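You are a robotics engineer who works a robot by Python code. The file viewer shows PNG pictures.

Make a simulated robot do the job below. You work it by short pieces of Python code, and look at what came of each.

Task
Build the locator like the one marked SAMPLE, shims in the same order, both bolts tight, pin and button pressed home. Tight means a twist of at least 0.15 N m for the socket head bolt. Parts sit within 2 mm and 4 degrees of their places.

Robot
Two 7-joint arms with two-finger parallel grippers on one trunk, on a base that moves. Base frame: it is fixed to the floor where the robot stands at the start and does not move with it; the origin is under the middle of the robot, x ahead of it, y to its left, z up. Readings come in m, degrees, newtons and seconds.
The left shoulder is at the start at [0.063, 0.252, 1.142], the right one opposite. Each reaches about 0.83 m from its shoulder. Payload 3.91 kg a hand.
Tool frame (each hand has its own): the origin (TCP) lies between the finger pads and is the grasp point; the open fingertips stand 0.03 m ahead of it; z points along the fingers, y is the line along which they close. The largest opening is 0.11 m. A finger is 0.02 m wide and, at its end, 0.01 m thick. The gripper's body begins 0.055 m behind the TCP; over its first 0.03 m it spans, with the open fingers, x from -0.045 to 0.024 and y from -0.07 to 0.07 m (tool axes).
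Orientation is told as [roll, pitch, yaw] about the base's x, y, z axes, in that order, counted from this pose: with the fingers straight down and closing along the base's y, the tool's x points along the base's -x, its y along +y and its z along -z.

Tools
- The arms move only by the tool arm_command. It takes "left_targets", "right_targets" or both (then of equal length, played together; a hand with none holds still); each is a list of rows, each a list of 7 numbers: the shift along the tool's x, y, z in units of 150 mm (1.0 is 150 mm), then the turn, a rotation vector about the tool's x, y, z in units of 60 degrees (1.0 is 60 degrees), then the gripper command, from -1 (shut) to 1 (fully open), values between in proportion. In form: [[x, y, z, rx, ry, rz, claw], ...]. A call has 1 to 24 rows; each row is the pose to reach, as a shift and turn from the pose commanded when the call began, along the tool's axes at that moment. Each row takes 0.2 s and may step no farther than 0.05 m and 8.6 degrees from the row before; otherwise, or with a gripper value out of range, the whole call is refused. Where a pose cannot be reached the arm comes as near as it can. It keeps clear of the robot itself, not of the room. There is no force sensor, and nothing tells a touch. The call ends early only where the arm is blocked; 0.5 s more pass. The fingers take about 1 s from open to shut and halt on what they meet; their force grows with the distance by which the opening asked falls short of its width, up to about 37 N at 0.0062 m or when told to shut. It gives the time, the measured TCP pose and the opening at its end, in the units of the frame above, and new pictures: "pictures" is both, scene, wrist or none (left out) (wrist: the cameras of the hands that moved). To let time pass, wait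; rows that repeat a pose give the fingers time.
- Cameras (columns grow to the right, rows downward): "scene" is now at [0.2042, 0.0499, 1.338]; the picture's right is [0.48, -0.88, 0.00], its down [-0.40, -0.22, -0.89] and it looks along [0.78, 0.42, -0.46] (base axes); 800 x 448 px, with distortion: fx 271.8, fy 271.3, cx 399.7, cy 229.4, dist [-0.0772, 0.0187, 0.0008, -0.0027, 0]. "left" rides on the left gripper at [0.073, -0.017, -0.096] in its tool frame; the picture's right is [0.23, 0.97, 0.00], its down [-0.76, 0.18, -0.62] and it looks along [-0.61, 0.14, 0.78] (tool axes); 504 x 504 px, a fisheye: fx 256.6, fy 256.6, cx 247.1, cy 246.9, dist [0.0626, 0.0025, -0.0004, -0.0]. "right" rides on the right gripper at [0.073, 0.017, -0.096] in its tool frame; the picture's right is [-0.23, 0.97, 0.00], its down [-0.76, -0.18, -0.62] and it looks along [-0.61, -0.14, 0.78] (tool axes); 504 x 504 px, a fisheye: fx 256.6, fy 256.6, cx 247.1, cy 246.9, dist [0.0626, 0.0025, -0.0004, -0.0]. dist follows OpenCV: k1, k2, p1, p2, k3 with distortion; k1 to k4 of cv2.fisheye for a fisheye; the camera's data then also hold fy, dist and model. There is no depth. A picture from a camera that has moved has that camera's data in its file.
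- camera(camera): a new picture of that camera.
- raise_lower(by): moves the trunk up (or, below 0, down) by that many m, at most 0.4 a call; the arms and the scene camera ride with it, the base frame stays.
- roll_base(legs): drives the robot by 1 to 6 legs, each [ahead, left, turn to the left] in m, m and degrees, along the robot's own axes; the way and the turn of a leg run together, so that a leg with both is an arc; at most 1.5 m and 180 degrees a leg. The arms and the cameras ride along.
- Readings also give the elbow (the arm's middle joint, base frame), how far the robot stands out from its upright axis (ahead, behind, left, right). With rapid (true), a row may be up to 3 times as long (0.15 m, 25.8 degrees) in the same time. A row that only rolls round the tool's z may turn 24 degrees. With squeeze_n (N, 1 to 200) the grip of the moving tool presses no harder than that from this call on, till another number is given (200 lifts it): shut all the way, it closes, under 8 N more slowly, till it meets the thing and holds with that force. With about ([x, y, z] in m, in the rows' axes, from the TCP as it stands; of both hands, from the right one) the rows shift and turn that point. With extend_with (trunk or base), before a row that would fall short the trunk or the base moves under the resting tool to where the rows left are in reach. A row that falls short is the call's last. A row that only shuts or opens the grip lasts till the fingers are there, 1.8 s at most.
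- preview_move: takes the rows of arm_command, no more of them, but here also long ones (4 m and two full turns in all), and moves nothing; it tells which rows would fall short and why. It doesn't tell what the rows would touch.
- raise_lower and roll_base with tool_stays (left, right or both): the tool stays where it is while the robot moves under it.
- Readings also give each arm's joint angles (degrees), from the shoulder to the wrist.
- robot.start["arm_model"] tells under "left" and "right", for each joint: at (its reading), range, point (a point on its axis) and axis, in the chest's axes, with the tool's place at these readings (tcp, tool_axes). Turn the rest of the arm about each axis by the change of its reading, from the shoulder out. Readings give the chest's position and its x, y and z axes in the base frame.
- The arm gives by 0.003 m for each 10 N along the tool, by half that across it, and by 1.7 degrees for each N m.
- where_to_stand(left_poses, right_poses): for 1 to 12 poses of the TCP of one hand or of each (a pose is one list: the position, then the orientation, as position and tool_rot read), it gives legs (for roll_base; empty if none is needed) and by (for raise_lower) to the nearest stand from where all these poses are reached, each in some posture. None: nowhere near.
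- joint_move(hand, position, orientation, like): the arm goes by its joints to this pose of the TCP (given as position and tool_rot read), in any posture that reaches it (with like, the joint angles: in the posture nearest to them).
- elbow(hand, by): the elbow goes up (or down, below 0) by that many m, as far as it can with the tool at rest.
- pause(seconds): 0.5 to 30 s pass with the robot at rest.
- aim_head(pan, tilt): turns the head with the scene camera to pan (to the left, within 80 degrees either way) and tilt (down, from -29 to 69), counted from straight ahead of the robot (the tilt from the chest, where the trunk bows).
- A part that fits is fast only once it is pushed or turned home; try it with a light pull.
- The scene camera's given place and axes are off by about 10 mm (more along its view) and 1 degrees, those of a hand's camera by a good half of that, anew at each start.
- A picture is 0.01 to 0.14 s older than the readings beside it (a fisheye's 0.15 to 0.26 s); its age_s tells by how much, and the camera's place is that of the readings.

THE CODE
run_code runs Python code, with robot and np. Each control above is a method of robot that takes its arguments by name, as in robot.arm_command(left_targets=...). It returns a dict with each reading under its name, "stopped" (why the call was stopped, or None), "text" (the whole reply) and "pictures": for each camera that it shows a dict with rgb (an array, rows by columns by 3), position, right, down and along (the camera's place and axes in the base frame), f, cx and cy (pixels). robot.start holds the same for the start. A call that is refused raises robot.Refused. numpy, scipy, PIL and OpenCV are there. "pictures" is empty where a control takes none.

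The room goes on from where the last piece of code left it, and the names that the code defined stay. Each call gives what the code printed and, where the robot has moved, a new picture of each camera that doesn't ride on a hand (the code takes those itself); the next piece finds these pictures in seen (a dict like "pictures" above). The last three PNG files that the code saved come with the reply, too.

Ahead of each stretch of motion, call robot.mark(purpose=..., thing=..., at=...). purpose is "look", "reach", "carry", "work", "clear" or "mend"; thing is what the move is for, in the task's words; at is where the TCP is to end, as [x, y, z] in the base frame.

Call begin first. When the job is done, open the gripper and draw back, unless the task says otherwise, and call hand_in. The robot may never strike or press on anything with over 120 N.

Request:
begin()

```text
The code runs in /workdir/runs/start0.
time: 0.0
left_position: [0.3862, 0.3105, 1.11]
left_tool_rot: [0.0, 0.0, 0.0]
left_finger_gap: 0.1099
left_joint angles: [9.9, 128.2, 30.4, 121.9, -54.0, 78.7, -136.1]
left_elbow: [0.1469, 0.5037, 1.3429]
right_position: [0.3167, -0.3534, 1.2153]
right_tool_rot: [0.0, -0.2, 0.0]
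right_finger_gap: 0.11
right_joint angles: [35.6, 126.8, 21.3, 118.4, -43.0, 95.8, -145.0]
right_elbow: [0.0571, -0.5106, 1.3505]
trunk travel left (down, up): [-0.405, 0.11]
robot x, y, heading: [-0.002, 0.0009, 0.2]
stands out: [0.437, 0.289, 0.585, 0.593]
chest position: [0.0444, 0.0003, 1.1509]
chest axes: [[0.8963, 0.0, -0.4435], [0.0, 1.0, 0.0], [0.4435, 0.0, 0.8963]]
head pan, tilt: [28.4, 27.3]
at 0 s; pictures: scene
```

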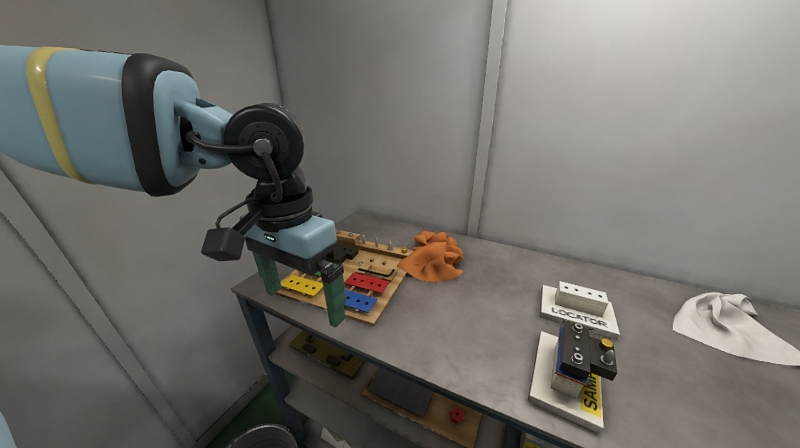

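```python
from PIL import Image
import cv2, os, json
print(robot.start.keys())
print({k:v for k,v in robot.start.items() if k not in ('pictures','text')})
def save(p,name,scale=1):
    im=Image.fromarray(p['rgb'])
    if scale!=1: im=im.resize((int(im.width*scale),int(im.height*scale)),Image.LANCZOS)
    im.save(name)
P={}
for c in ['scene','left','right']:
    r=robot.camera(camera=c)
    P[c]=r['pictures'][c]
    print(c,{k:v for k,v in P[c].items() if k!='rgb'})
    save(P[c],c+'.png',2)
print(os.getcwd())
```

```text
dict_keys(['stopped', 'text', 'time', 'left_position', 'left_tool_rot', 'left_finger_gap', 'left_joint angles', 'left_elbow', 'right_position', 'right_tool_rot', 'right_finger_gap', 'right_joint angles', 'right_elbow', 'trunk travel left (down, up)', 'robot x, y, heading', 'stands out', 'chest position', 'chest axes', 'head pan, tilt', 'pictures', 'arm_model'])
{'stopped': None, 'time': 0.0, 'left_position': [0.3862, 0.3105, 1.11], 'left_tool_rot': [0.0, 0.0, 0.0], 'left_finger_gap': 0.1099, 'left_joint angles': [9.9, 128.2, 30.4, 121.9, -54.0, 78.7, -136.1], 'left_elbow': [0.1469, 0.5037, 1.3429], 'right_position': [0.3167, -0.3534, 1.2153], 'right_tool_rot': [0.0, -0.2, 0.0], 'right_finger_gap': 0.11, 'right_joint angles': [35.6, 126.8, 21.3, 118.4, -43.0, 95.8, -145.0], 'right_elbow': [0.0571, -0.5106, 1.3505], 'trunk travel left (down, up)': [-0.405, 0.11], 'robot x, y, heading': [-0.002, 0.0009, 0.2], 'stands out': [0.437, 0.289, 0.585, 0.593], 'chest position': [0.0444, 0.0003, 1.1509], 'chest axes': [[0.8963, 0.0, -0.4435], [0.0, 1.0, 0.0], [0.4435, 0.0, 0.8963]], 'head pan, tilt': [28.4, 27.3], 'arm_model': {'left': {'at': [9.94, 128.17, 30.36, 121.87, -53.99, 78.66, -136.1], 'range': [[-66.0, 170.0], [-23.0, 147.0], [-147.0, 147.0], [2.0, 144.0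], [-164.0, 164.0], [-115.0, 115.0], [-172.0, 172.0]], 'point': [[0.02, 0.182, 0.0], [0.02, 0.252, 0.0], [0.0093, 0.3305, 0.0608], [0.0079, 0.5043, 0.2188], [0.0884, 0.4525, 0.2564], [0.2387, 0.3104, 0.2851], [0.2631, 0.3103, 0.2358]], 'axis': [[0.0, -1.0, 0.0], [0.985, 0.0, 0.1727], [0.1067, -0.7862, -0.6087], [0.615, 0.5332, -0.5809], [-0.7199, 0.6803, -0.1376], [0.6219, 0.7203, 0.3073], [-0.4437, 0.0007, 0.8962]], 'slides': [False, False, False, False, False, False, False], 'tcp': [0.323, 0.3102, 0.1148], 'tool_axes': [[-0.8962, 0.0005, -0.4437], [0.0007, 1.0, -0.0004], [0.4437, -0.0007, -0.8962]]}, 'right': {'at': [35.62, 126.79, 21.3, 118.38, -43.03, 95.81, -144.98], 'range': [[-66.0, 170.0], [-23.0, 147.0], [-147.0, 147.0], [2.0, 144.0], [-164.0, 164.0], [-115.0, 115.0], [-172.0, 172.0]], 'point': [[0.02, -0.182, 0.0], [0.02, -0.252, 0.0], [-0.0148, -0.332, 0.0486], [-0.0784, -0.512, 0.1854], [-0.0121, -0.4738, 0.254], [0.1306, -0.3543, 0.3488], [0.1551, -0.3542, 0.2996]], 'axis': [[0.0, -1.0, 0.0], [-0.8129, 0.0, -0.5824], [-0.3488, -0.8008, 0.4869], [-0.7298, 0.558, 0.3949], [0.6831, 0.5721, 0.454], [-0.5148, 0.8181, -0.2563], [0.4462, 0.0004, -0.8949]], 'slides': [False, False, False, False, False, False, False], 'tcp': [0.2154, -0.3542, 0.1788], 'tool_axes': [[-0.8949, -0.0015, -0.4462], [-0.0015, 1.0, -0.0003], [0.4462, 0.0004, -0.8949]]}}}
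scene {'position': array([0.2042, 0.0499, 1.338 ]), 'right': array([ 0.4759, -0.8795,  0.    ]), 'down': array([-0.4035, -0.2184, -0.8885]), 'along': array([ 0.7814,  0.4229, -0.4588]), 'f': 271.8, 'cx': 399.7, 'cy': 229.4, 'fy': 271.3, 'dist': array([-0.0772,  0.0187,  0.0008, -0.0027,  0.    ]), 'model': 'radial', 'age_s': 0.021}
left {'position': array([0.3125, 0.2926, 1.2051]), 'right': array([-2.280e-01,  9.737e-01,  3.000e-04]), 'down': array([0.7617, 0.1783, 0.6229]), 'along': array([ 0.6065,  0.1422, -0.7823]), 'f': 256.6, 'cx': 247.1, 'cy': 246.9, 'fy': 256.6, 'dist': array([ 0.0626,  0.0025, -0.0004, -0.    ]), 'model': 'fisheye', 'age_s': 0.24}
right {'position': array([ 0.2445, -0.3379,  1.3098]), 'right': array([0.2252, 0.9743, 0.0011]), 'down': array([ 0.76  , -0.1763,  0.6255]), 'along': array([ 0.6097, -0.14  , -0.7802]), 'f': 256.6, 'cx': 247.1, 'cy': 246.9, 'fy': 256.6, 'dist': array([ 0.0626,  0.0025, -0.0004, -0.    ]), 'model': 'fisheye', 'age_s': 0.245}
/workdir/runs/start0
at 0 s; pictures: scene.png, left.png, right.png
```

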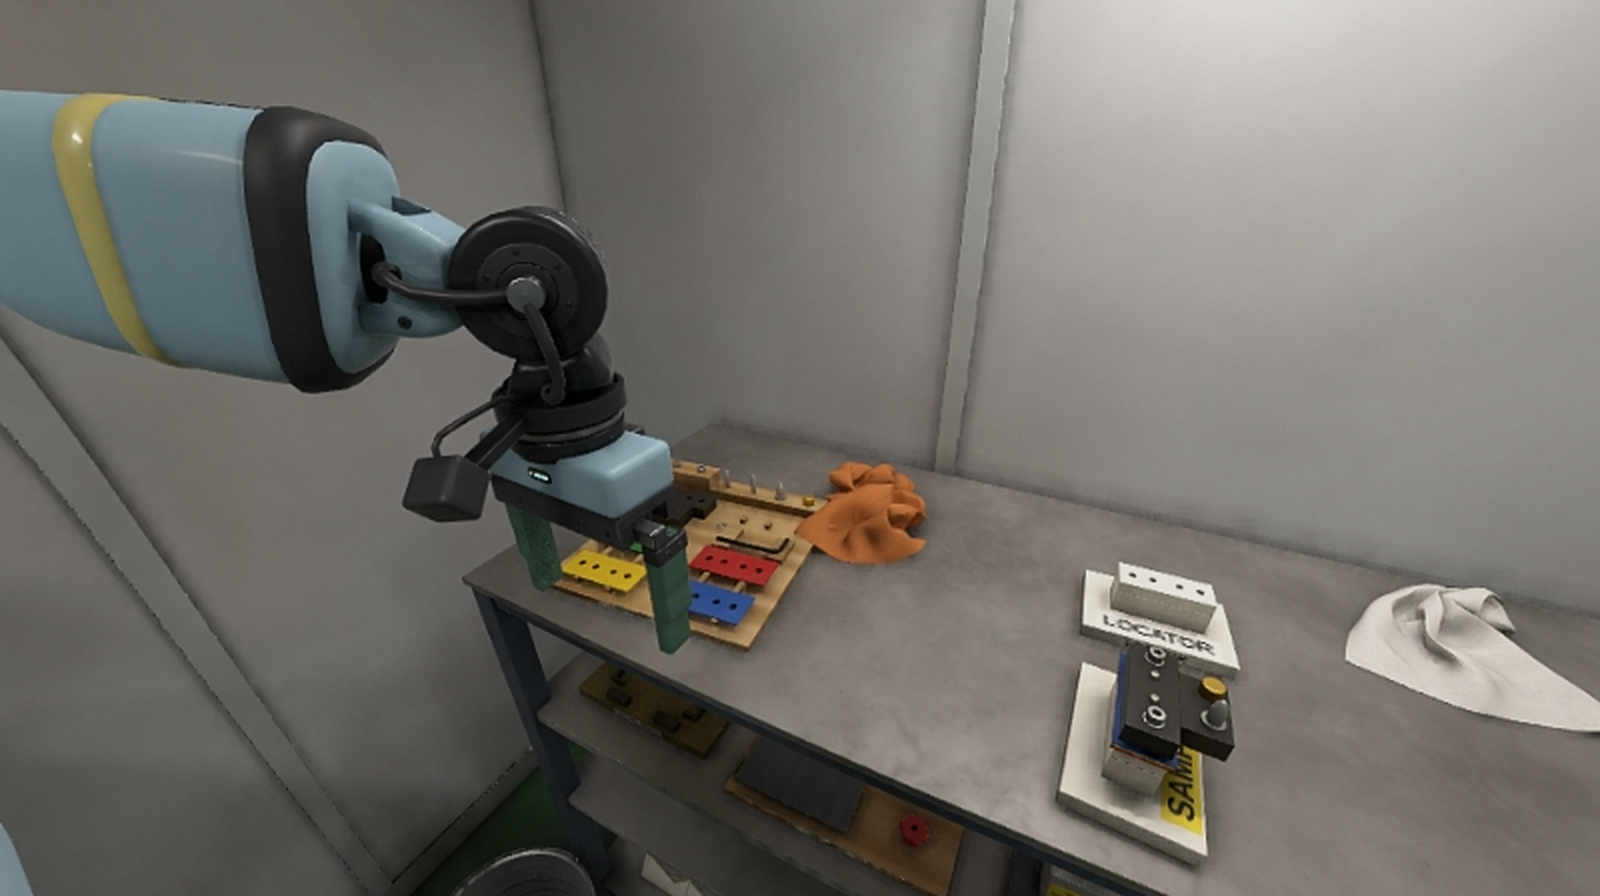

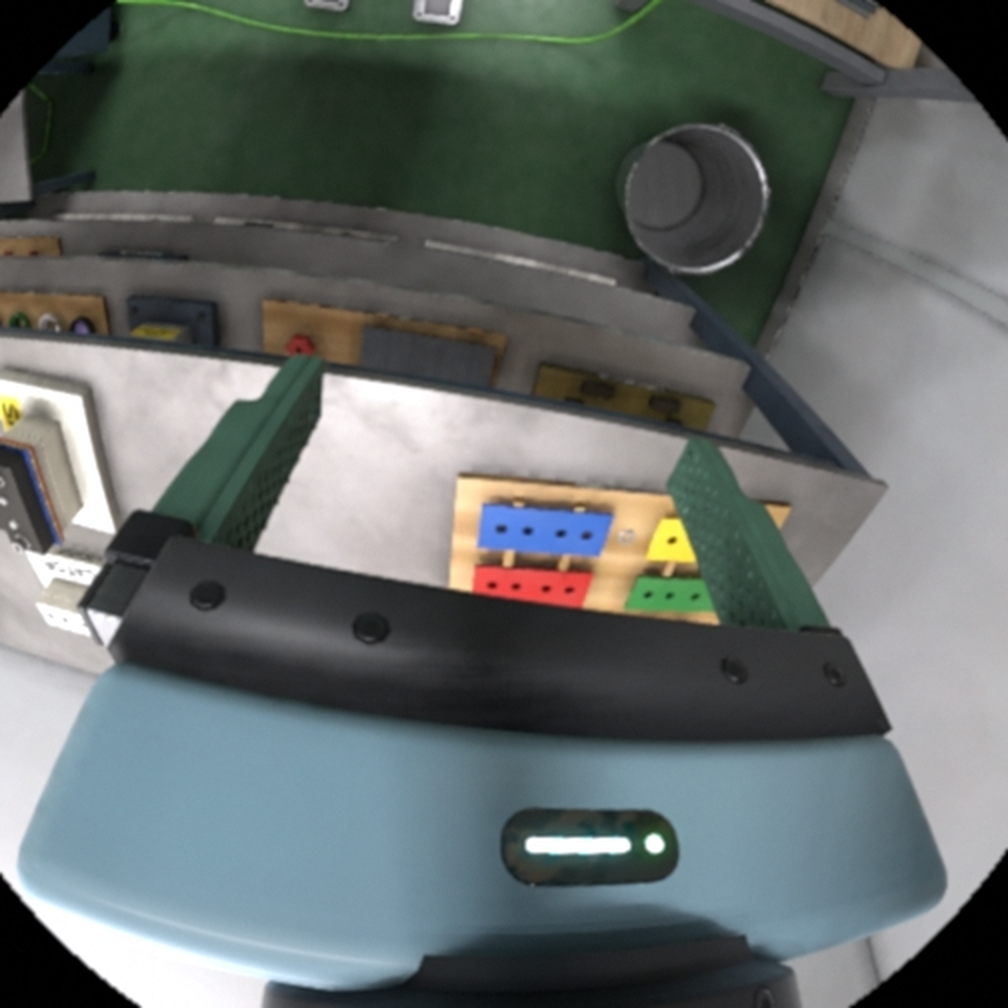

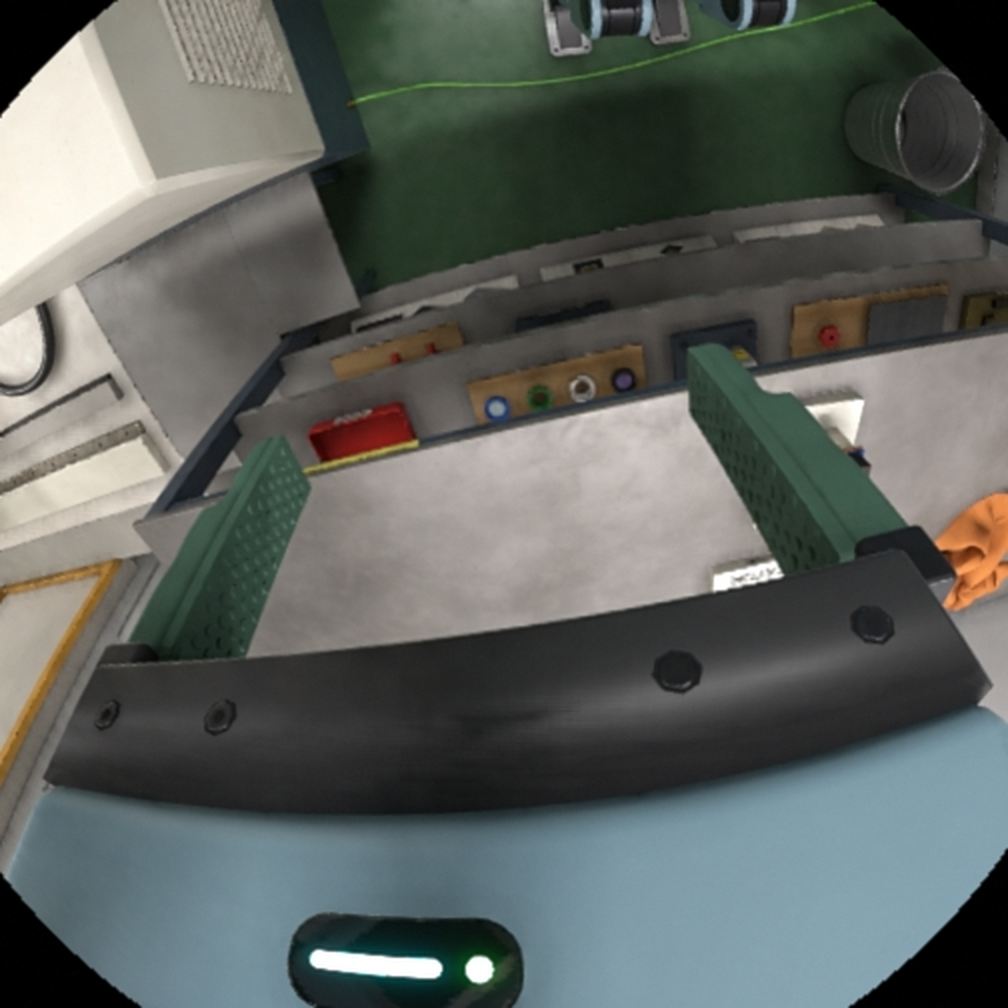

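```python
def crop(p,box,name,scale=6):
    im=Image.fromarray(p['rgb'] if isinstance(p,dict) else p).crop(box)
    im=im.resize((int(im.width*scale),int(im.height*scale)),Image.BICUBIC)
    im.save(name)
crop(P['scene'],(260,215,480,335),'a.png',7)
crop(P['scene'],(510,270,650,440),'b.png',7)
crop(P['left'],(0,160,100,340),'c.png',6)
```

```text
at 0 s; pictures: a.png, b.png, c.png
```

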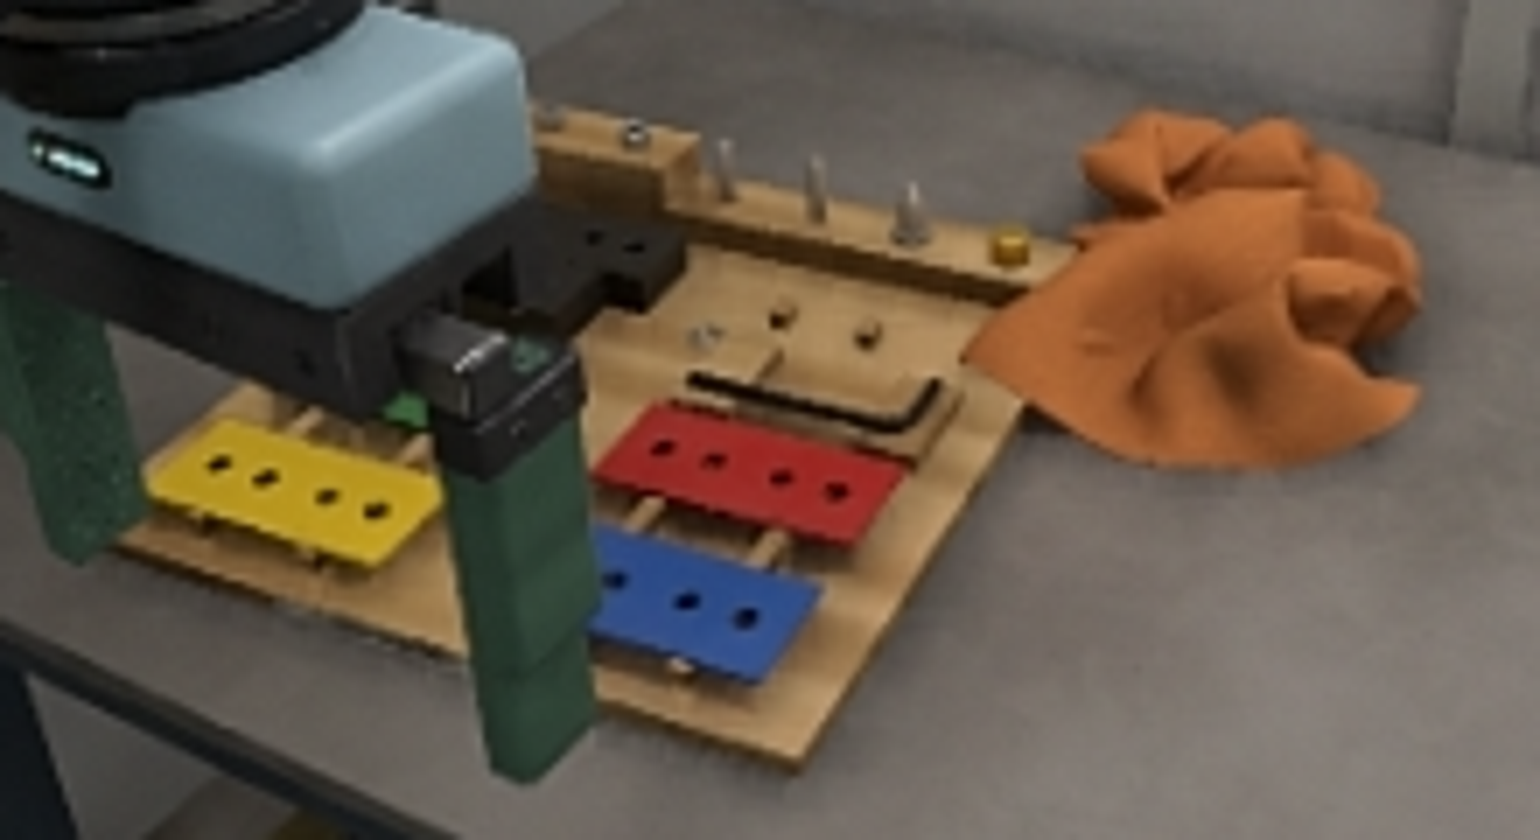

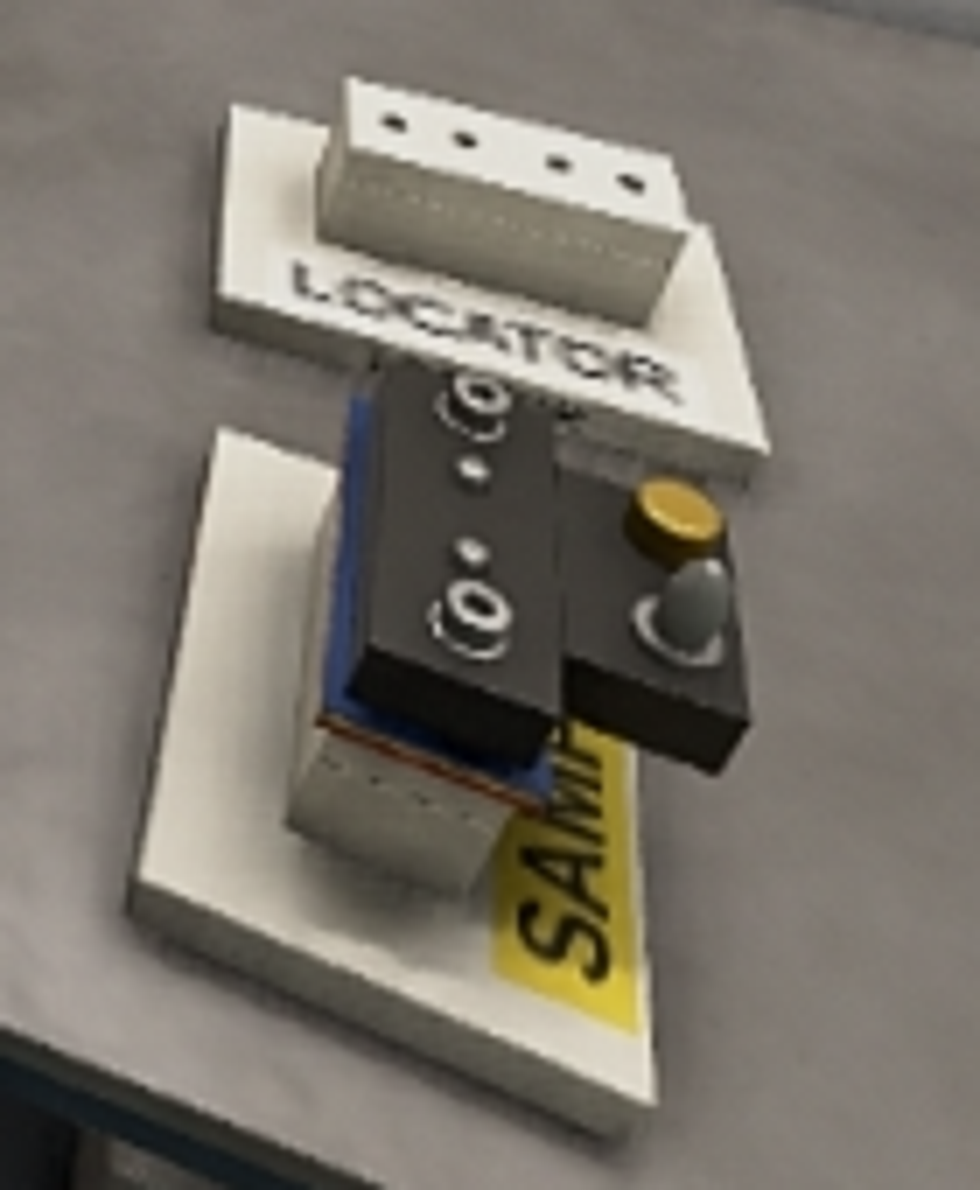

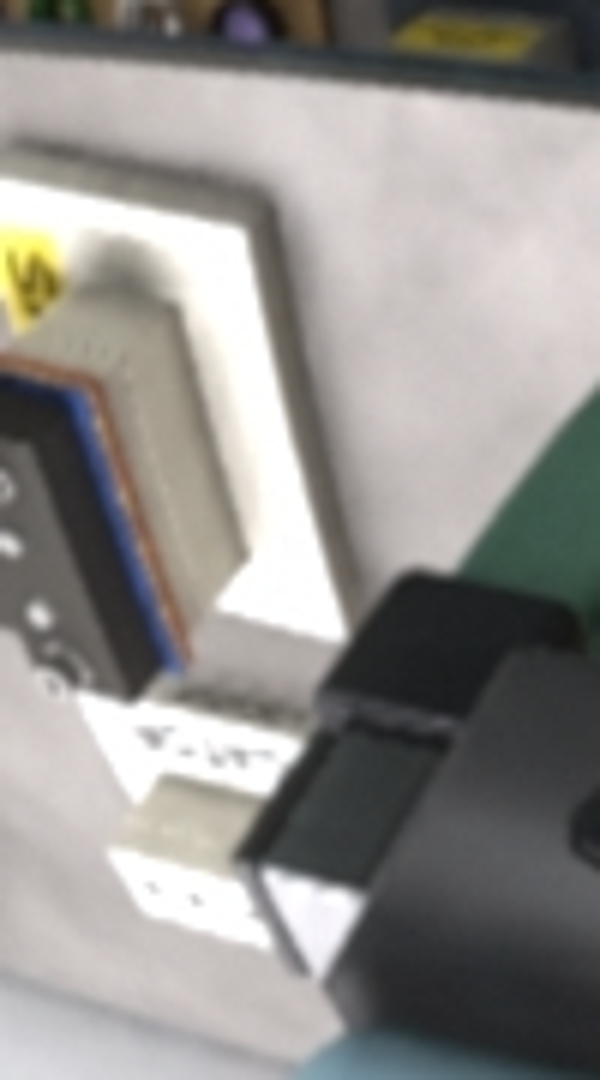

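```python
from scipy.spatial.transform import Rotation as Rot
from scipy.optimize import least_squares
def Kof(p): return np.array([[p['f'],0,p['cx']],[0,p['fy'],p['cy']],[0,0,1.]])
def Rc(p):
    R=np.stack([p['right'],p['down'],p['along']],1)
    U,_,Vt=np.linalg.svd(R); return U@Vt
def rays_cam(p,uv):
    uv=np.asarray(uv,float).reshape(-1,2)
    if p['model']=='fisheye':
        m=(uv-[p['cx'],p['cy']])/[p['f'],p['fy']]
        td=np.linalg.norm(m,axis=1); th=td.copy(); k=p['dist']
        for _ in range(20):
            f=th*(1+k[0]*th**2+k[1]*th**4+k[2]*th**6+k[3]*th**8)-td
            df=1+3*k[0]*th**2+5*k[1]*th**4+7*k[2]*th**6+9*k[3]*th**8
            th-=f/df
        s=np.sin(th)/np.maximum(td,1e-12)
        return np.stack([m[:,0]*s,m[:,1]*s,np.cos(th)],1)
    n=cv2.undistortPointsIter(uv.reshape(-1,1,2),Kof(p),np.array(p['dist'],float),None,None,(3,100,1e-10)).reshape(-1,2)
    d=np.c_[n,np.ones(len(n))]; return d/np.linalg.norm(d,axis=1)[:,None]
def rays(p,uv): return rays_cam(p,uv)@Rc(p).T
def proj_cam(p,X):
    X=np.asarray(X,float).reshape(-1,3); k=p['dist']
    if p['model']=='fisheye':
        r=np.hypot(X[:,0],X[:,1]); th=np.arctan2(r,X[:,2])
        td=th*(1+k[0]*th**2+k[1]*th**4+k[2]*th**6+k[3]*th**8)
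        s=td/np.maximum(r,1e-12)
        return np.stack([p['cx']+p['f']*X[:,0]*s,p['cy']+p['fy']*X[:,1]*s],1)
    x=X[:,0]/X[:,2]; y=X[:,1]/X[:,2]; r2=x*x+y*y
    c=1+k[0]*r2+k[1]*r2**2+k[4]*r2**3
    xd=x*c+2*k[2]*x*y+k[3]*(r2+2*x*x); yd=y*c+k[2]*(r2+2*y*y)+2*k[3]*x*y
    return np.stack([p['cx']+p['f']*xd,p['cy']+p['fy']*yd],1)
def proj(p,X): return proj_cam(p,(np.asarray(X,float).reshape(-1,3)-p['position'])@Rc(p))
def onz(p,uv,z):
    d=rays(p,uv); t=(z-p['position'][2])/d[:,2]; return p['position']+d*t[:,None]
def tri(obs):
    A=np.zeros((3,3)); b=np.zeros(3)
    for p,uv in obs:
        d=rays(p,uv)[0]; M=np.eye(3)-np.outer(d,d); A+=M; b+=M@p['position']
    X=np.linalg.solve(A,b)
    return X,[np.round(proj(p,X)[0]-uv,1) for p,uv in obs]
np.set_printoptions(precision=4,suppress=True,linewidth=160)
S=P['scene'];L=P['left']
def A(u,v): return np.array([260+u/7-.5,215+v/7-.5])
def B(u,v): return np.array([510+u/7-.5,270+v/7-.5])
def Lh(u,v): return np.array([u/2-.5,v/2-.5])
print('blue hole', tri([(S,A(745,618)),(L,Lh(501,528))]))
print('blue hole', tri([(S,A(686,600)),(L,Lh(528,531))]))
print('red hole', tri([(S,A(836,491)),(L,Lh(492,585))]))
print('tray corner', tri([(S,A(800,760)),(L,Lh(458,478))]))
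print('table corner', tri([(S,Lh(463,579)),(L,Lh(886,485))]))
print('sample corner', tri([(S,B(140,878)),(L,np.array([248/6,160+228/6]))]))
```

```text
blue hole (array([0.6149, 0.3685, 0.8649]), [array([-0.3,  0.8]), array([-0.2,  1.2])])
blue hole (array([0.6137, 0.3934, 0.8637]), [array([-0.3,  0.7]), array([-0.2,  1.1])])
red hole (array([0.6912, 0.378 , 0.865 ]), [array([-0.2,  0.6]), array([-0. ,  0.9])])
tray corner (array([0.5773, 0.3214, 0.8532]), [array([-0.4,  0.8]), array([-0.3,  1.2])])
table corner (array([0.4724, 0.7073, 0.8776]), [array([-2. , -0.1]), array([-2.3,  0.5])])
sample corner (array([ 0.5529, -0.0224,  0.8662]), [array([-0.3,  1. ]), array([-0.2,  1. ])])
at 0 s; pictures: none, as the robot has not moved
```

```python
for n,uv,z in [('loc plate c1',B(222,298),.865),('c2',B(768,450),.865),('c3',B(705,225),.865),('c4',B(232,104),.865),
 ('h1',B(394,122),.905),('h2',B(465,139),.905),('h3',B(558,163),.905),('h4',B(631,182),.905),
 ('samp plate',B(140,878),.865),('samp plate',B(655,1103),.865),('samp plate',B(220,430),.865),
 ('sbolt',B(478,605),.935),('sbolt',B(480,392),.935),('spin',B(678,630),.925),('sbut',B(678,510),.935),
 ('y1',A(218,464),.865),('y4',A(375,510),.865),('r1',A(664,448),.865),('r4',A(836,491),.865),
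 ('key end',A(690,380),.865),('key bend',A(905,425),.865),('key end2',A(935,382),.865),
 ('button',A(1010,245),.88),('pin',A(910,235),.87),('dowel',A(816,218),.87),('dowel',A(727,200),.87),('bolt',A(635,132),.895),('bolt',A(548,115),.895),
 ('table front',Lh(1100,873),.85),('table front',Lh(463,579),.85),('table back',Lh(713,421),.85),('table back',Lh(1590,615),.85)]:
    print(n,onz(S,uv,z)[0])
```

```text
loc plate c1 [ 0.7883 -0.026   0.865 ]
c2 [ 0.7953 -0.1937  0.865 ]
c3 [ 0.9114 -0.1895  0.865 ]
c4 [ 0.9063 -0.0224  0.865 ]
h1 [ 0.8632 -0.071   0.905 ]
h2 [ 0.8645 -0.0945  0.905 ]
h3 [ 0.8651 -0.1248  0.905 ]
h4 [ 0.8654 -0.1479  0.905 ]
samp plate [ 0.556  -0.0228  0.865 ]
samp plate [ 0.5526 -0.1384  0.865 ]
samp plate [ 0.7241 -0.0297  0.865 ]
sbolt [ 0.6157 -0.0816  0.935 ]
sbolt [ 0.6953 -0.0845  0.935 ]
spin [ 0.6404 -0.1318  0.925 ]
sbut [ 0.6728 -0.1319  0.935 ]
y1 [0.5885 0.6047 0.865 ]
y4 [0.5982 0.5288 0.865 ]
r1 [0.6836 0.4544 0.865 ]
r4 [0.6937 0.3791 0.865 ]
key end [0.7268 0.473  0.865 ]
key bend [0.7432 0.377  0.865 ]
key end2 [0.7751 0.3811 0.865 ]
button [0.8665 0.3934 0.88  ]
pin [0.8665 0.4467 0.87  ]
dowel [0.8585 0.4943 0.87  ]
dowel [0.8523 0.542  0.87  ]
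bolt [0.851  0.5945 0.895 ]
bolt [0.8447 0.6444 0.895 ]
table front [ 0.5087 -0.0629  0.85  ]
table front [0.4909 0.7412 0.85  ]
table back [1.1103 0.7663 0.85  ]
table back [ 1.1444 -0.6439  0.85  ]
at 0 s; pictures: none, as the robot has not moved
```

```python
def wts(lp=None,rp=None):
    kw={}
    if lp: kw['left_poses']=lp
    if rp: kw['right_poses']=rp
    try:
        r=robot.where_to_stand(**kw); print(r['text'])
    except Exception as e: print('ERR',e)
for yaw in (0,90,-90):
    print('yaw',yaw)
    wts([[0.865,-0.15,0.94,0,0,yaw],[0.865,-0.07,1.02,0,0,yaw],[0.845,0.645,0.92,0,0,yaw],[0.845,0.645,1.0,0,0,yaw],[0.6,0.57,0.89,0,0,yaw],[0.62,0.41,0.89,0,0,yaw]])
print('loc only'); wts([[0.865,-0.15,0.94,0,0,0]])
print('loc only r'); wts(None,[[0.865,-0.15,0.94,0,0,0]])
print(robot.start['text'])
```

```text
yaw 0
legs: None
by: None
yaw 90
legs: None
by: None
yaw -90
legs: None
by: None
loc only
legs: [[0.15, 0.0, 0.0], [0.0, 0.0, -60.0]]
by: 0.0
loc only r
legs: [[0.15, 0.0, 0.0], [0.0, 0.0, 30.0]]
by: -0.1
time: 0.0
left_position: [0.3862, 0.3105, 1.11]
left_tool_rot: [0.0, 0.0, 0.0]
left_finger_gap: 0.1099
left_joint angles: [9.9, 128.2, 30.4, 121.9, -54.0, 78.7, -136.1]
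left_elbow: [0.1469, 0.5037, 1.3429]
right_position: [0.3167, -0.3534, 1.2153]
right_tool_rot: [0.0, -0.2, 0.0]
right_finger_gap: 0.11
right_joint angles: [35.6, 126.8, 21.3, 118.4, -43.0, 95.8, -145.0]
right_elbow: [0.0571, -0.5106, 1.3505]
trunk travel left (down, up): [-0.405, 0.11]
robot x, y, heading: [-0.002, 0.0009, 0.2]
stands out: [0.437, 0.289, 0.585, 0.593]
chest position: [0.0444, 0.0003, 1.1509]
chest axes: [[0.8963, 0.0, -0.4435], [0.0, 1.0, 0.0], [0.4435, 0.0, 0.8963]]
head pan, tilt: [28.4, 27.3]
at 0 s; pictures: scene
```

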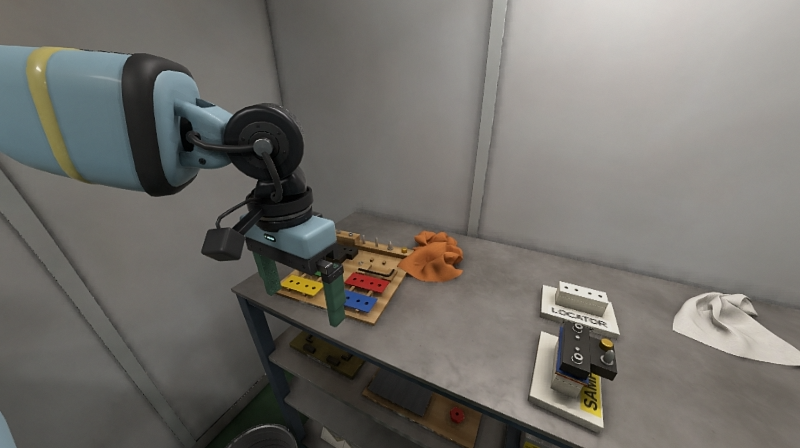

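```python
def wts(lp=None,rp=None):
    kw={}
    if lp: kw['left_poses']=lp
    if rp: kw['right_poses']=rp
    try:
        r=robot.where_to_stand(**kw); return r['text'].replace('\n',' ')
    except Exception as e: return 'ERR '+str(e)
loc=[0.865,-0.11,0.94]
for n,t in [('blue',[0.62,0.41,0.89]),('yel',[0.595,0.565,0.89]),('green',[0.67,0.55,0.89]),('button',[0.866,0.39,0.90]),('dowel',[0.855,0.54,0.90]),('bolt',[0.845,0.645,0.92])]:
    print(n,'alone:',wts([t+[0,0,0]]),'| with loc:',wts([t+[0,0,0],loc+[0,0,0]]),'| right at loc:',wts([t+[0,0,0]],[loc+[0,0,0]]))
for z in (0.5,0.7,0.8,0.9):
    print(z,wts([[0.95,0.25,z,0,0,0]]))
r=robot.preview_move(left_targets=[[-0.3/0.15,0,0.2/0.15,0,0,0,1]]); print(r['text'])
r=robot.preview_move(left_targets=[[-0.4/0.15,0,0.2/0.15,0,0,0,1]]); print(r['text'])
r=robot.preview_move(left_targets=[[-0.5/0.15,0,0.2/0.15,0,0,0,1]]); print(r['text'])
```

```text
blue alone: legs: [[0.075, 0.0, 0.0]] by: 0.0 | with loc: legs: [[0.15, 0.0, 0.0], [0.0, 0.0, -60.0]] by: 0.0 | right at loc: legs: [[0.15, 0.075, 0.0], [0.0, 0.0, 30.0]] by: -0.1
yel alone: legs: [[0.15, 0.0, 0.0]] by: 0.0 | with loc: legs: [[0.15, 0.0, 0.0], [0.0, 0.0, -60.0]] by: 0.0 | right at loc: legs: [[0.15, 0.15, 0.0], [0.0, 0.0, 30.0]] by: -0.1
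green alone: legs: [[0.15, 0.075, 0.0]] by: 0.0 | with loc: legs: [[0.15, 0.075, 0.0], [0.0, 0.0, -60.0]] by: -0.1 | right at loc: legs: [[0.15, 0.15, 0.0], [0.0, 0.0, 15.0]] by: -0.1
button alone: legs: [[0.15, 0.15, 0.0], [0.0, 0.0, -60.0]] by: 0.0 | with loc: legs: [[0.15, 0.075, 0.0], [0.0, 0.0, -60.0]] by: -0.1 | right at loc: legs: None by: None
dowel alone: legs: [[0.15, 0.15, 0.0], [0.0, 0.0, -30.0]] by: 0.0 | with loc: legs: [[0.15, 0.075, 0.0], [0.0, 0.0, -60.0]] by: 0.0 | right at loc: legs: None by: None
bolt alone: legs: [[0.15, 0.15, 0.0], [0.0, 0.0, -30.0]] by: 0.0 | with loc: legs: None by: None | right at loc: legs: None by: None
0.5 legs: [[0.15, 0.15, 0.0], [0.0, 0.0, -60.0]] by: -0.4
0.7 legs: [[0.15, 0.15, 0.0], [0.0, 0.0, -60.0]] by: -0.3
0.8 legs: [[0.15, 0.15, 0.0], [0.0, 0.0, -60.0]] by: -0.2
0.9 legs: [[0.15, 0.15, 0.0], [0.0, 0.0, -60.0]] by: -0.1
left hand would fall short: row 1 (row 1: joint 1, 2 at its end (1 is at the shoulder); short by 0.043 m and 0.0 degrees; another posture of the arm reaches the last pose; with extend_with the robot looks for a place from which the rows are in reach)
left hand would fall short: row 1 (row 1: joint 2 at its end (1 is at the shoulder); short by 0.154 m and 0.0 degrees; no clear posture reaches the last pose from here; it does with the base 0.2 m ahead and 0.0 to the left; with extend_with the robot looks for a place from which the rows are in reach)
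left hand would fall short: row 1 (row 1: joint 2 at its end (1 is at the shoulder); short by 0.257 m and 0.0 degrees; no clear posture reaches the last pose from here; it does with the base 0.3 m ahead and 0.0 to the left; with extend_with the robot looks for a place from which the rows are in reach)
at 0 s; pictures: scene
```

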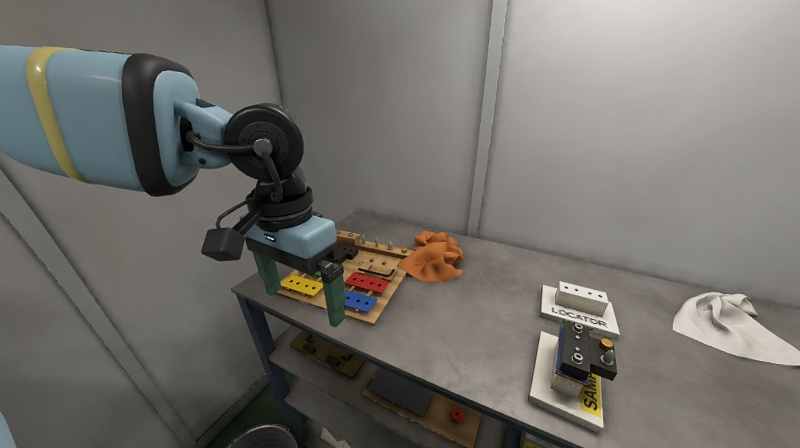

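```python
R_=P['right']
for uv in [(565,55),(670,42),(620,38),(760,28)]:
    print(onz(R_,Lh(*uv),0.0)[0],onz(R_,Lh(*uv),0.1)[0])
p0=np.array(robot.start['left_position'])
for z in (1.0,0.92,0.8,0.65,0.55):
  for x in (0.66,0.69,0.72,0.76,0.8,0.86):
    d=np.array([x,0.252,z])-p0
    r=robot.preview_move(left_targets=[[-d[0]/0.15,d[1]/.15,-d[2]/0.15,0,0,0,1]])
    t=r['text']; print(z,x,t[t.find('degrees')+8:t.find('with extend')])
```

```text
[ 0.0881 -0.1418  0.    ] [ 0.1001 -0.1568  0.1   ]
[0.0887 0.1018 0.    ] [0.1006 0.0683 0.1   ]
[ 0.0675 -0.0119  0.    ] [ 0.081  -0.0368  0.1   ]
[0.0661 0.3293 0.    ] [0.0797 0.2783 0.1   ]
1.0 0.66  another posture of the arm reaches the last pose; 
1.0 0.69  another posture of the arm reaches the last pose; 
1.0 0.72  no clear posture reaches the last pose from here; it does with the base 0.1 m ahead and 0.0 to the left; it does with the tool turned by [21.0, -21.0, 0.0] degrees about the base axes; 
1.0 0.76  no clear posture reaches the last pose from here; it does with the base 0.2 m ahead and 0.0 to the left; 
1.0 0.8  no clear posture reaches the last pose from here; it does with the base 0.2 m ahead and 0.0 to the left; 
1.0 0.86  no clear posture reaches the last pose from here; it does with the base 0.3 m ahead and 0.0 to the left; 
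0.92 0.66  another posture of the arm reaches the last pose; 
0.92 0.69  another posture of the arm reaches the last pose; 
0.92 0.72  the last pose is in reach with the trunk moved by -0.1 m; 
0.92 0.76  no clear posture reaches the last pose from here; it does with the base 0.1 m ahead and 0.0 to the left; 
0.92 0.8  no clear posture reaches the last pose from here; it does with the base 0.2 m ahead and 0.0 to the left; 
0.92 0.86  no clear posture reaches the last pose from here; it does with the base 0.2 m ahead and 0.0 to the left; 
0.8 0.66  another posture of the arm reaches the last pose; 
0.8 0.69  another posture of the arm reaches the last pose; 
0.8 0.72  the last pose is in reach with the trunk moved by -0.1 m; 
0.8 0.76  no clear posture reaches the last pose from here; it does with the base 0.1 m ahead and 0.0 to the left and the trunk moved by -0.15; 
0.8 0.8  no clear posture reaches the last pose from here; it does with the base 0.1 m ahead and 0.0 to the left and the trunk moved by -0.3; 
0.8 0.86  no clear posture reaches the last pose from here; it does with the base 0.2 m ahead and 0.0 to the left and the trunk moved by -0.15; 
0.65 0.66  the last pose is in reach with the trunk moved by -0.15 m; 
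0.65 0.69  the last pose is in reach with the trunk moved by -0.1 m; 
0.65 0.72  the last pose is in reach with the trunk moved by -0.3 m; 
0.65 0.76  the last pose is in reach with the trunk moved by -0.3 m; 
0.65 0.8  no clear posture reaches the last pose from here; it does with the base 0.1 m ahead and 0.0 to the left and the trunk moved by -0.3; 
0.65 0.86  no clear posture reaches the last pose from here; it does with the base 0.2 m ahead and 0.0 to the left and the trunk moved by -0.15; 
0.55 0.66  the last pose is in reach with the trunk moved by -0.2 m; 
0.55 0.69  the last pose is in reach with the trunk moved by -0.25 m; 
0.55 0.72  the last pose is in reach with the trunk moved by -0.3 m; 
0.55 0.76  the last pose is in reach with the trunk moved by -0.3 m; 
0.55 0.8  the last pose is in reach with the trunk moved by -0.4 m; 
0.55 0.86  no clear posture reaches the last pose from here; it does with the base 0.2 m ahead and 0.0 to the left and the trunk moved by -0.3;
at 0 s; pictures: scene
```

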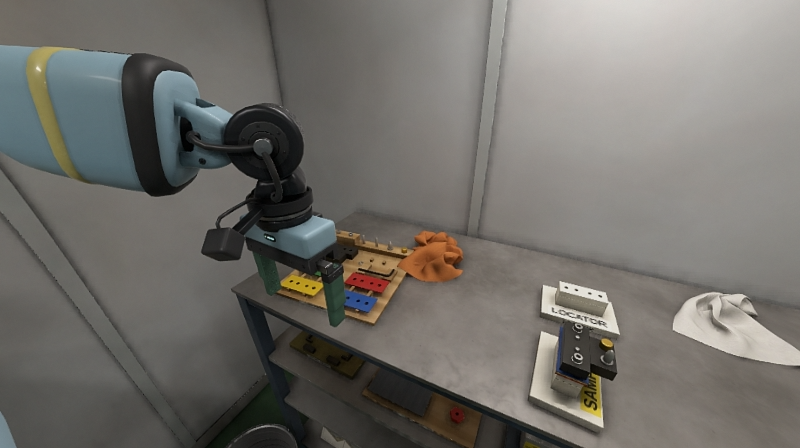

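```python
crop(P['right'],(200,0,480,140),'a.png',5)
crop(P['left'],(40,0,400,140),'b.png',4)
L=P['left']
for uv in [(438,22),(325,8)]:
    print(onz(L,Lh(*uv),0.0)[0])
print(tri([(L,Lh(438,22)),(R_,Lh(670,42))]))
print(tri([(L,Lh(325,8)),(R_,Lh(570,55))]))
print(tri([(L,Lh(325,8)),(R_,Lh(670,42))]))
```

```text
[0.0915 0.1232 0.    ]
[ 0.0923 -0.1145  0.    ]
(array([ 0.0833,  0.1169, -0.0448]), [array([-0.,  0.]), array([ 0., -0.])])
(array([ 0.0862, -0.1256, -0.033 ]), [array([ 0., -0.]), array([0., 0.])])
(array([ 0.1384, -0.0066,  0.3179]), [array([ 0.8, -3.7]), array([0.1, 3.4])])
at 0 s; pictures: a.png, b.png
```

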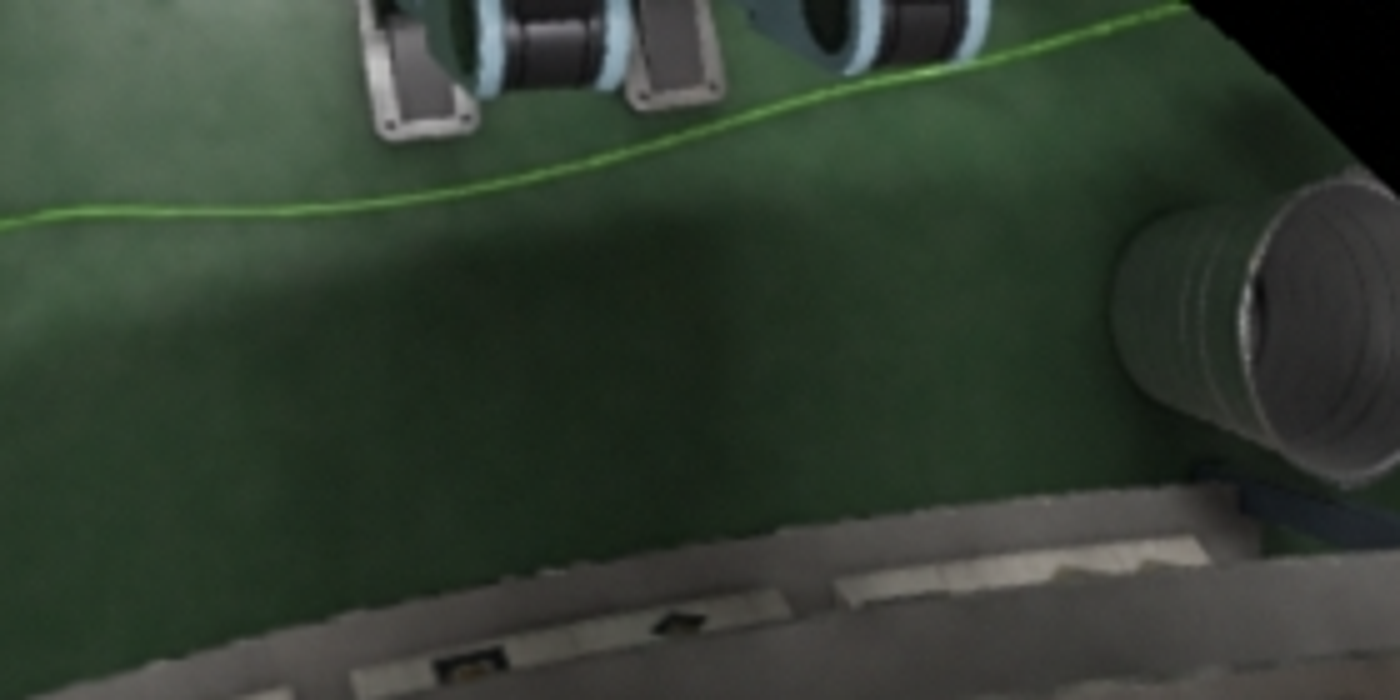

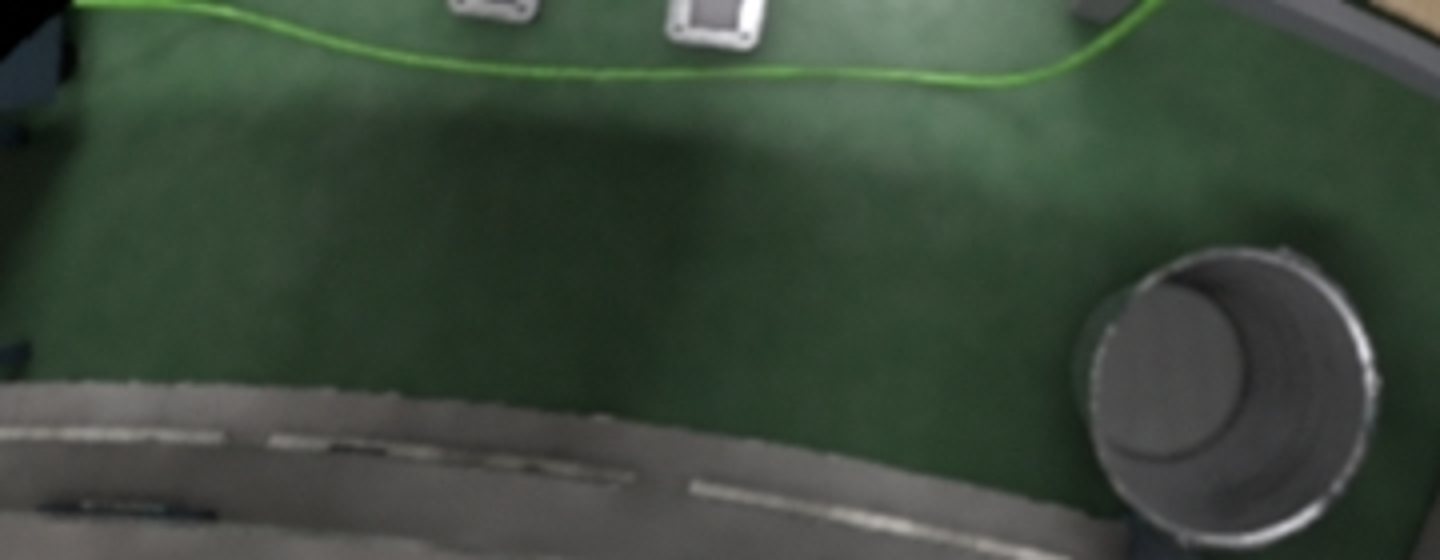

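```python
AM=robot.start['arm_model']
R0=np.diag([-1.,1,-1])
def Rtool(rpy): return Rot.from_euler('xyz',rpy,degrees=True).as_matrix()@R0
def rpy_of(R): return Rot.from_matrix(R@R0.T).as_euler('xyz',degrees=True)
def rodr(a,t):
    K=np.array([[0,-a[2],a[1]],[a[2],0,-a[0]],[-a[1],a[0],0]]); return np.eye(3)+np.sin(t)*K+(1-np.cos(t))*K@K
MOD={}
for h in ('left','right'):
    m=AM[h]; ax=np.array(m['axis']); ax/=np.linalg.norm(ax,axis=1)[:,None]
    T=np.array(m['tool_axes']).T
    MOD[h]=dict(at=np.array(m['at']),rng=np.array(m['range']),pt=np.array(m['point']),ax=ax,tcp=np.array(m['tcp']),T=T)
CH0=np.array(robot.start['chest axes']).T; CP0=np.array(robot.start['chest position'])
def fk(h,q,chest):
    m=MOD[h]; R=chest[1].copy(); t=chest[0].copy(); pts=[];axs=[]
    for i in range(7):
        pts.append(R@m['pt'][i]+t); axs.append(R@m['ax'][i])
        Ri=rodr(m['ax'][i],np.radians(q[i]-m['at'][i]))
        t=t+R@(m['pt'][i]-Ri@m['pt'][i]); R=R@Ri
    return R@m['tcp']+t,R@m['T'],np.array(pts),np.array(axs)
def chest_at(x,y,hd,dz=0):
    Rz=Rot.from_euler('z',hd,degrees=True).as_matrix()
    return (Rz@CP0+[x,y,dz],Rz@CH0)
p,R,pts,axs=fk('left',MOD['left']['at'],(CP0,CH0)); print(p,R,pts)
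def ik(h,p,R,chest,q0,w=1e-3,it=60,qref=None):
    m=MOD[h]; q=np.array(q0,float); lo,hi=m['rng'].T; mid=(lo+hi)/2; half=(hi-lo)/2
    for k in range(it):
        pp,RR,pts,axs=fk(h,q,chest)
        e=np.r_[p-pp,0.2*Rot.from_matrix(R@RR.T).as_rotvec()]
        J=np.r_[np.cross(axs,pp-pts).T,0.2*axs.T]
        Jp=J.T@np.linalg.inv(J@J.T+1e-5*np.eye(6))
        g=-((q-mid)/half)**5/half*200 if qref is None else (qref-q)*0.01
        dq=np.degrees(Jp@e)+(np.eye(7)-Jp@J)@g*(3 if k<it-8 else 0)
        s=np.abs(dq).max()
        if s>15: dq*=15/s
        q=np.clip(q+dq,lo,hi)
    pp,RR,pts,axs=fk(h,q,chest)
    err=np.linalg.norm(p-pp)+0.2*np.linalg.norm(Rot.from_matrix(R@RR.T).as_rotvec())
    return q,err,np.minimum(q-lo,hi-q).min(),pts[3]
tg=[('loc',[0.865,-0.15,0.94]),('lochi',[0.865,-0.11,1.02]),('mid',[0.8,0.15,1.0]),('button',[0.866,0.39,0.90]),('bolt',[0.845,0.645,0.92]),('bolthi',[0.845,0.645,0.99]),('yel',[0.595,0.565,0.89]),('blue',[0.62,0.41,0.89])]
for st in [(0.32,0.0,0),(0.26,0.02,-20),(0.22,0.06,-30),(0.18,0.11,-45),(0.15,0.18,-60)]:
    ch=chest_at(*st); print(st,'shoulder',fk('left',np.zeros(7),ch)[2][1])
    q=np.array([100,20,-60,50,0,60,0.])
    for n,t in tg:
        q,err,mg,el=ik('left',np.array(t),Rtool([0,0,0]),ch,q)
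        print('  ',n,np.round(q),round(err,4),round(mg),el)
```

```text
[0.3848 0.3105 1.1105] [[-1.      0.0005  0.0002]
 [ 0.0005  1.     -0.0007]
 [-0.0002 -0.0007 -1.    ]] [[0.0623 0.1823 1.142 ]
 [0.0623 0.2523 1.142 ]
 [0.0797 0.3308 1.2013]
 [0.1485 0.5046 1.3435]
 [0.2373 0.4528 1.3415]
 [0.3848 0.3107 1.3006]
 [0.3848 0.3106 1.2456]]
(0.32, 0.0, 0) shoulder [0.3823 0.2523 1.142 ]
   loc [109. -23. -75.  35.  71. -95.  57.] 0.0101 0 [0.6761 0.0956 1.1133]
   lochi [123. -13. -88.  49.  95. -95.  63.] 0.0 10 [0.6971 0.1474 1.182 ]
   mid [126.  37. -94. 106.  98. -90.  69.] 0.0 25 [0.6637 0.4269 1.1868]
   button [111.  57. -92.  87.  88. -84.  30.] 0.0 31 [0.5864 0.5163 1.1236]
   bolt [110.  64. -85.  49.  89. -87. -15.] 0.0 28 [0.5562 0.5372 1.125 ]
   bolthi [119.  63. -85.  49.  86. -96. -15.] 0.0 19 [0.5574 0.5368 1.1516]
   yel [ 93. 110. -85. 118.  89. -71.   8.] 0.0 26 [0.303  0.5748 1.1795]
   blue [ 85.  97. -75. 137.  81. -77.  42.] 0.0 7 [0.3777 0.5862 1.154 ]
(0.26, 0.02, -20) shoulder [0.4049 0.2358 1.142 ]
   loc [ 121.    5. -103.   53.  -78.   83. -113.] 0.0 28 [0.7173 0.1191 1.1628]
   lochi [ 128.   13.  -99.   62.  -77.   90. -111.] 0.0 25 [0.7257 0.1654 1.2036]
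   mid [ 127.   61.  -94.  112.  -84.   92. -109.] 0.0 23 [0.674  0.4313 1.1737]
   button [ 107.   82.  -88.   92.  -92.   83. -150.] 0.0 22 [0.587  0.5157 1.1307]
   bolt [ 102.   88.  -82.   52.  -87.   85. -172.] 0.0834 0 [0.5587 0.5324 1.1354]
   bolthi [ 110.   87.  -75.   52.  -96.   97. -172.] 0.0841 0 [0.5599 0.5318 1.1452]
   yel [  94.  132.  -96.  117.  -86.   64. -172.] 0.0171 0 [0.3177 0.5501 1.2148]
   blue [  80.  122.  -82.  139.  -96.   60. -140.] 0.0 5 [0.3968 0.5567 1.2348]
(0.22, 0.06, -30) shoulder [0.4001 0.2473 1.142 ]
   loc [ 120.   11. -104.   47.  -78.   83. -116.] 0.0 32 [0.7056 0.1128 1.1587]
   lochi [ 127.   20.  -99.   57.  -78.   91. -113.] 0.0 24 [0.718  0.1612 1.1987]
   mid [ 125.   69.  -92.  111.  -85.   94. -108.] 0.0 21 [0.6776 0.4322 1.164 ]
   button [ 103.   90.  -86.   91.  -90.   81. -149.] 0.0 23 [0.5909 0.5217 1.1377]
   bolt [ 104.   97.  -88.   54.  -83.   83. -172.] 0.0763 0 [0.5558 0.543  1.1456]
   bolthi [  96.   98.  -67.   54.  -89.   94. -172.] 0.0757 0 [0.5542 0.5433 1.1596]
   yel [  90.  140.  -99.  119.  -84.   58. -172.] 0.0098 0 [0.332  0.559  1.2415]
   blue [  76.  128.  -85.  139.  -95.   54. -137.] 0.0 5 [0.4195 0.5588 1.2616]
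(0.18, 0.11, -45) shoulder [0.4025 0.2443 1.142 ]
   loc [ 120.   27. -103.   49.  -80.   84. -115.] 0.0 31 [0.7107 0.116  1.1568]
   lochi [ 127.   36.  -99.   59.  -81.   92. -112.] 0.0 23 [0.7228 0.1634 1.1924]
   mid [ 119.   84.  -85.  111.  -87.   98. -108.] 0.0 17 [0.6795 0.4311 1.1482]
   button [  95.  106.  -85.   92.  -85.   75. -149.] 0.0 23 [0.595  0.5164 1.1665]
   bolt [ 117.  113.  -97.   54.  -87.   85. -172.] 0.0772 0 [0.5554 0.5414 1.1367]
   bolthi [ 106.  113.  -81.   54.  -87.   93. -172.] 0.0774 0 [0.5548 0.5409 1.1649]
   yel [  84.  147. -109.  119.  -77.   47. -172.] 0.0385 0 [0.3865 0.5503 1.2754]
   blue [  62.  140.  -92.  139.  -90.   35. -136.] 0.0 5 [0.4719 0.5108 1.3314]
(0.15, 0.18, -60) shoulder [0.3997 0.2522 1.142 ]
   loc [ 120.   40. -102.   45.  -81.   85. -116.] 0.0 30 [0.7027 0.1117 1.1516]
   lochi [ 127.   49.  -98.   56.  -84.   94. -113.] 0.0 21 [0.7182 0.1603 1.1837]
   mid [ 109.   98.  -75.  110.  -86.   97. -107.] 0.0 18 [0.681  0.4323 1.1519]
   button [  93.  119.  -91.   92.  -79.   69. -149.] 0.0 23 [0.6026 0.5125 1.1944]
   bolt [ 118.  128.  -96.   55.  -88.   85. -172.] 0.0718 0 [0.5526 0.5492 1.1344]
   bolthi [ 110.  128.  -84.   55.  -88.   93. -172.] 0.072 0 [0.5522 0.5488 1.1636]
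   yel [  75.  147. -121.  121.  -68.   35. -172.] 0.091 0 [0.4704 0.5352 1.3051]
   blue [  44.  144. -100.  140.  -80.   11. -139.] 0.0 3 [0.5512 0.4311 1.3802]
at 0 s; pictures: none, as the robot has not moved
```

```python
for t in [(-0.7,0.25),(-0.85,0.25),(-1.0,0.25),(-1.2,0.25),(0.3,-0.55),(0.3,-0.7),(0.6,-0.6),(0.97,0.0),(1.0,0.1),(1.03,0.1),(1.06,0.1),(0.9,0.7)]:
    print(t,wts([[t[0],t[1],0.98,0,0,0]]))
print(wts([[0.865,-0.15,0.94,0,0,90],[0.845,0.645,0.92,0,0,90]]))
print(wts([[0.865,-0.11,0.94,0,0,90],[0.845,0.6,0.92,0,0,90]]))
```

```text
(-0.7, 0.25) legs: [[-0.225, 0.0, 0.0]] by: 0.1
(-0.85, 0.25) legs: [[-0.375, 0.0, 0.0]] by: 0.1
(-1.0, 0.25) legs: [[-0.525, 0.0, 0.0]] by: 0.1
(-1.2, 0.25) legs: [[-0.75, 0.0, 0.0]] by: 0.0
(0.3, -0.55) legs: [[0.075, -0.225, 0.0], [0.0, 0.0, -30.0]] by: 0.0
(0.3, -0.7) legs: [[0.0, -0.15, 0.0], [0.0, 0.0, -90.0]] by: 0.0
(0.6, -0.6) legs: [[0.15, -0.225, 0.0], [0.0, 0.0, -60.0]] by: 0.0
(0.97, 0.0) legs: [[0.15, -0.075, 0.0], [0.0, 0.0, -60.0]] by: 0.0
(1.0, 0.1) legs: [[0.15, 0.0, 0.0], [0.0, 0.0, -60.0]] by: 0.0
(1.03, 0.1) legs: None by: None
(1.06, 0.1) legs: None by: None
(0.9, 0.7) legs: None by: None
legs: None by: None
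legs: [[0.15, 0.15, 0.0], [0.0, 0.0, -60.0]] by: 0.0
at 0 s; pictures: scene
```

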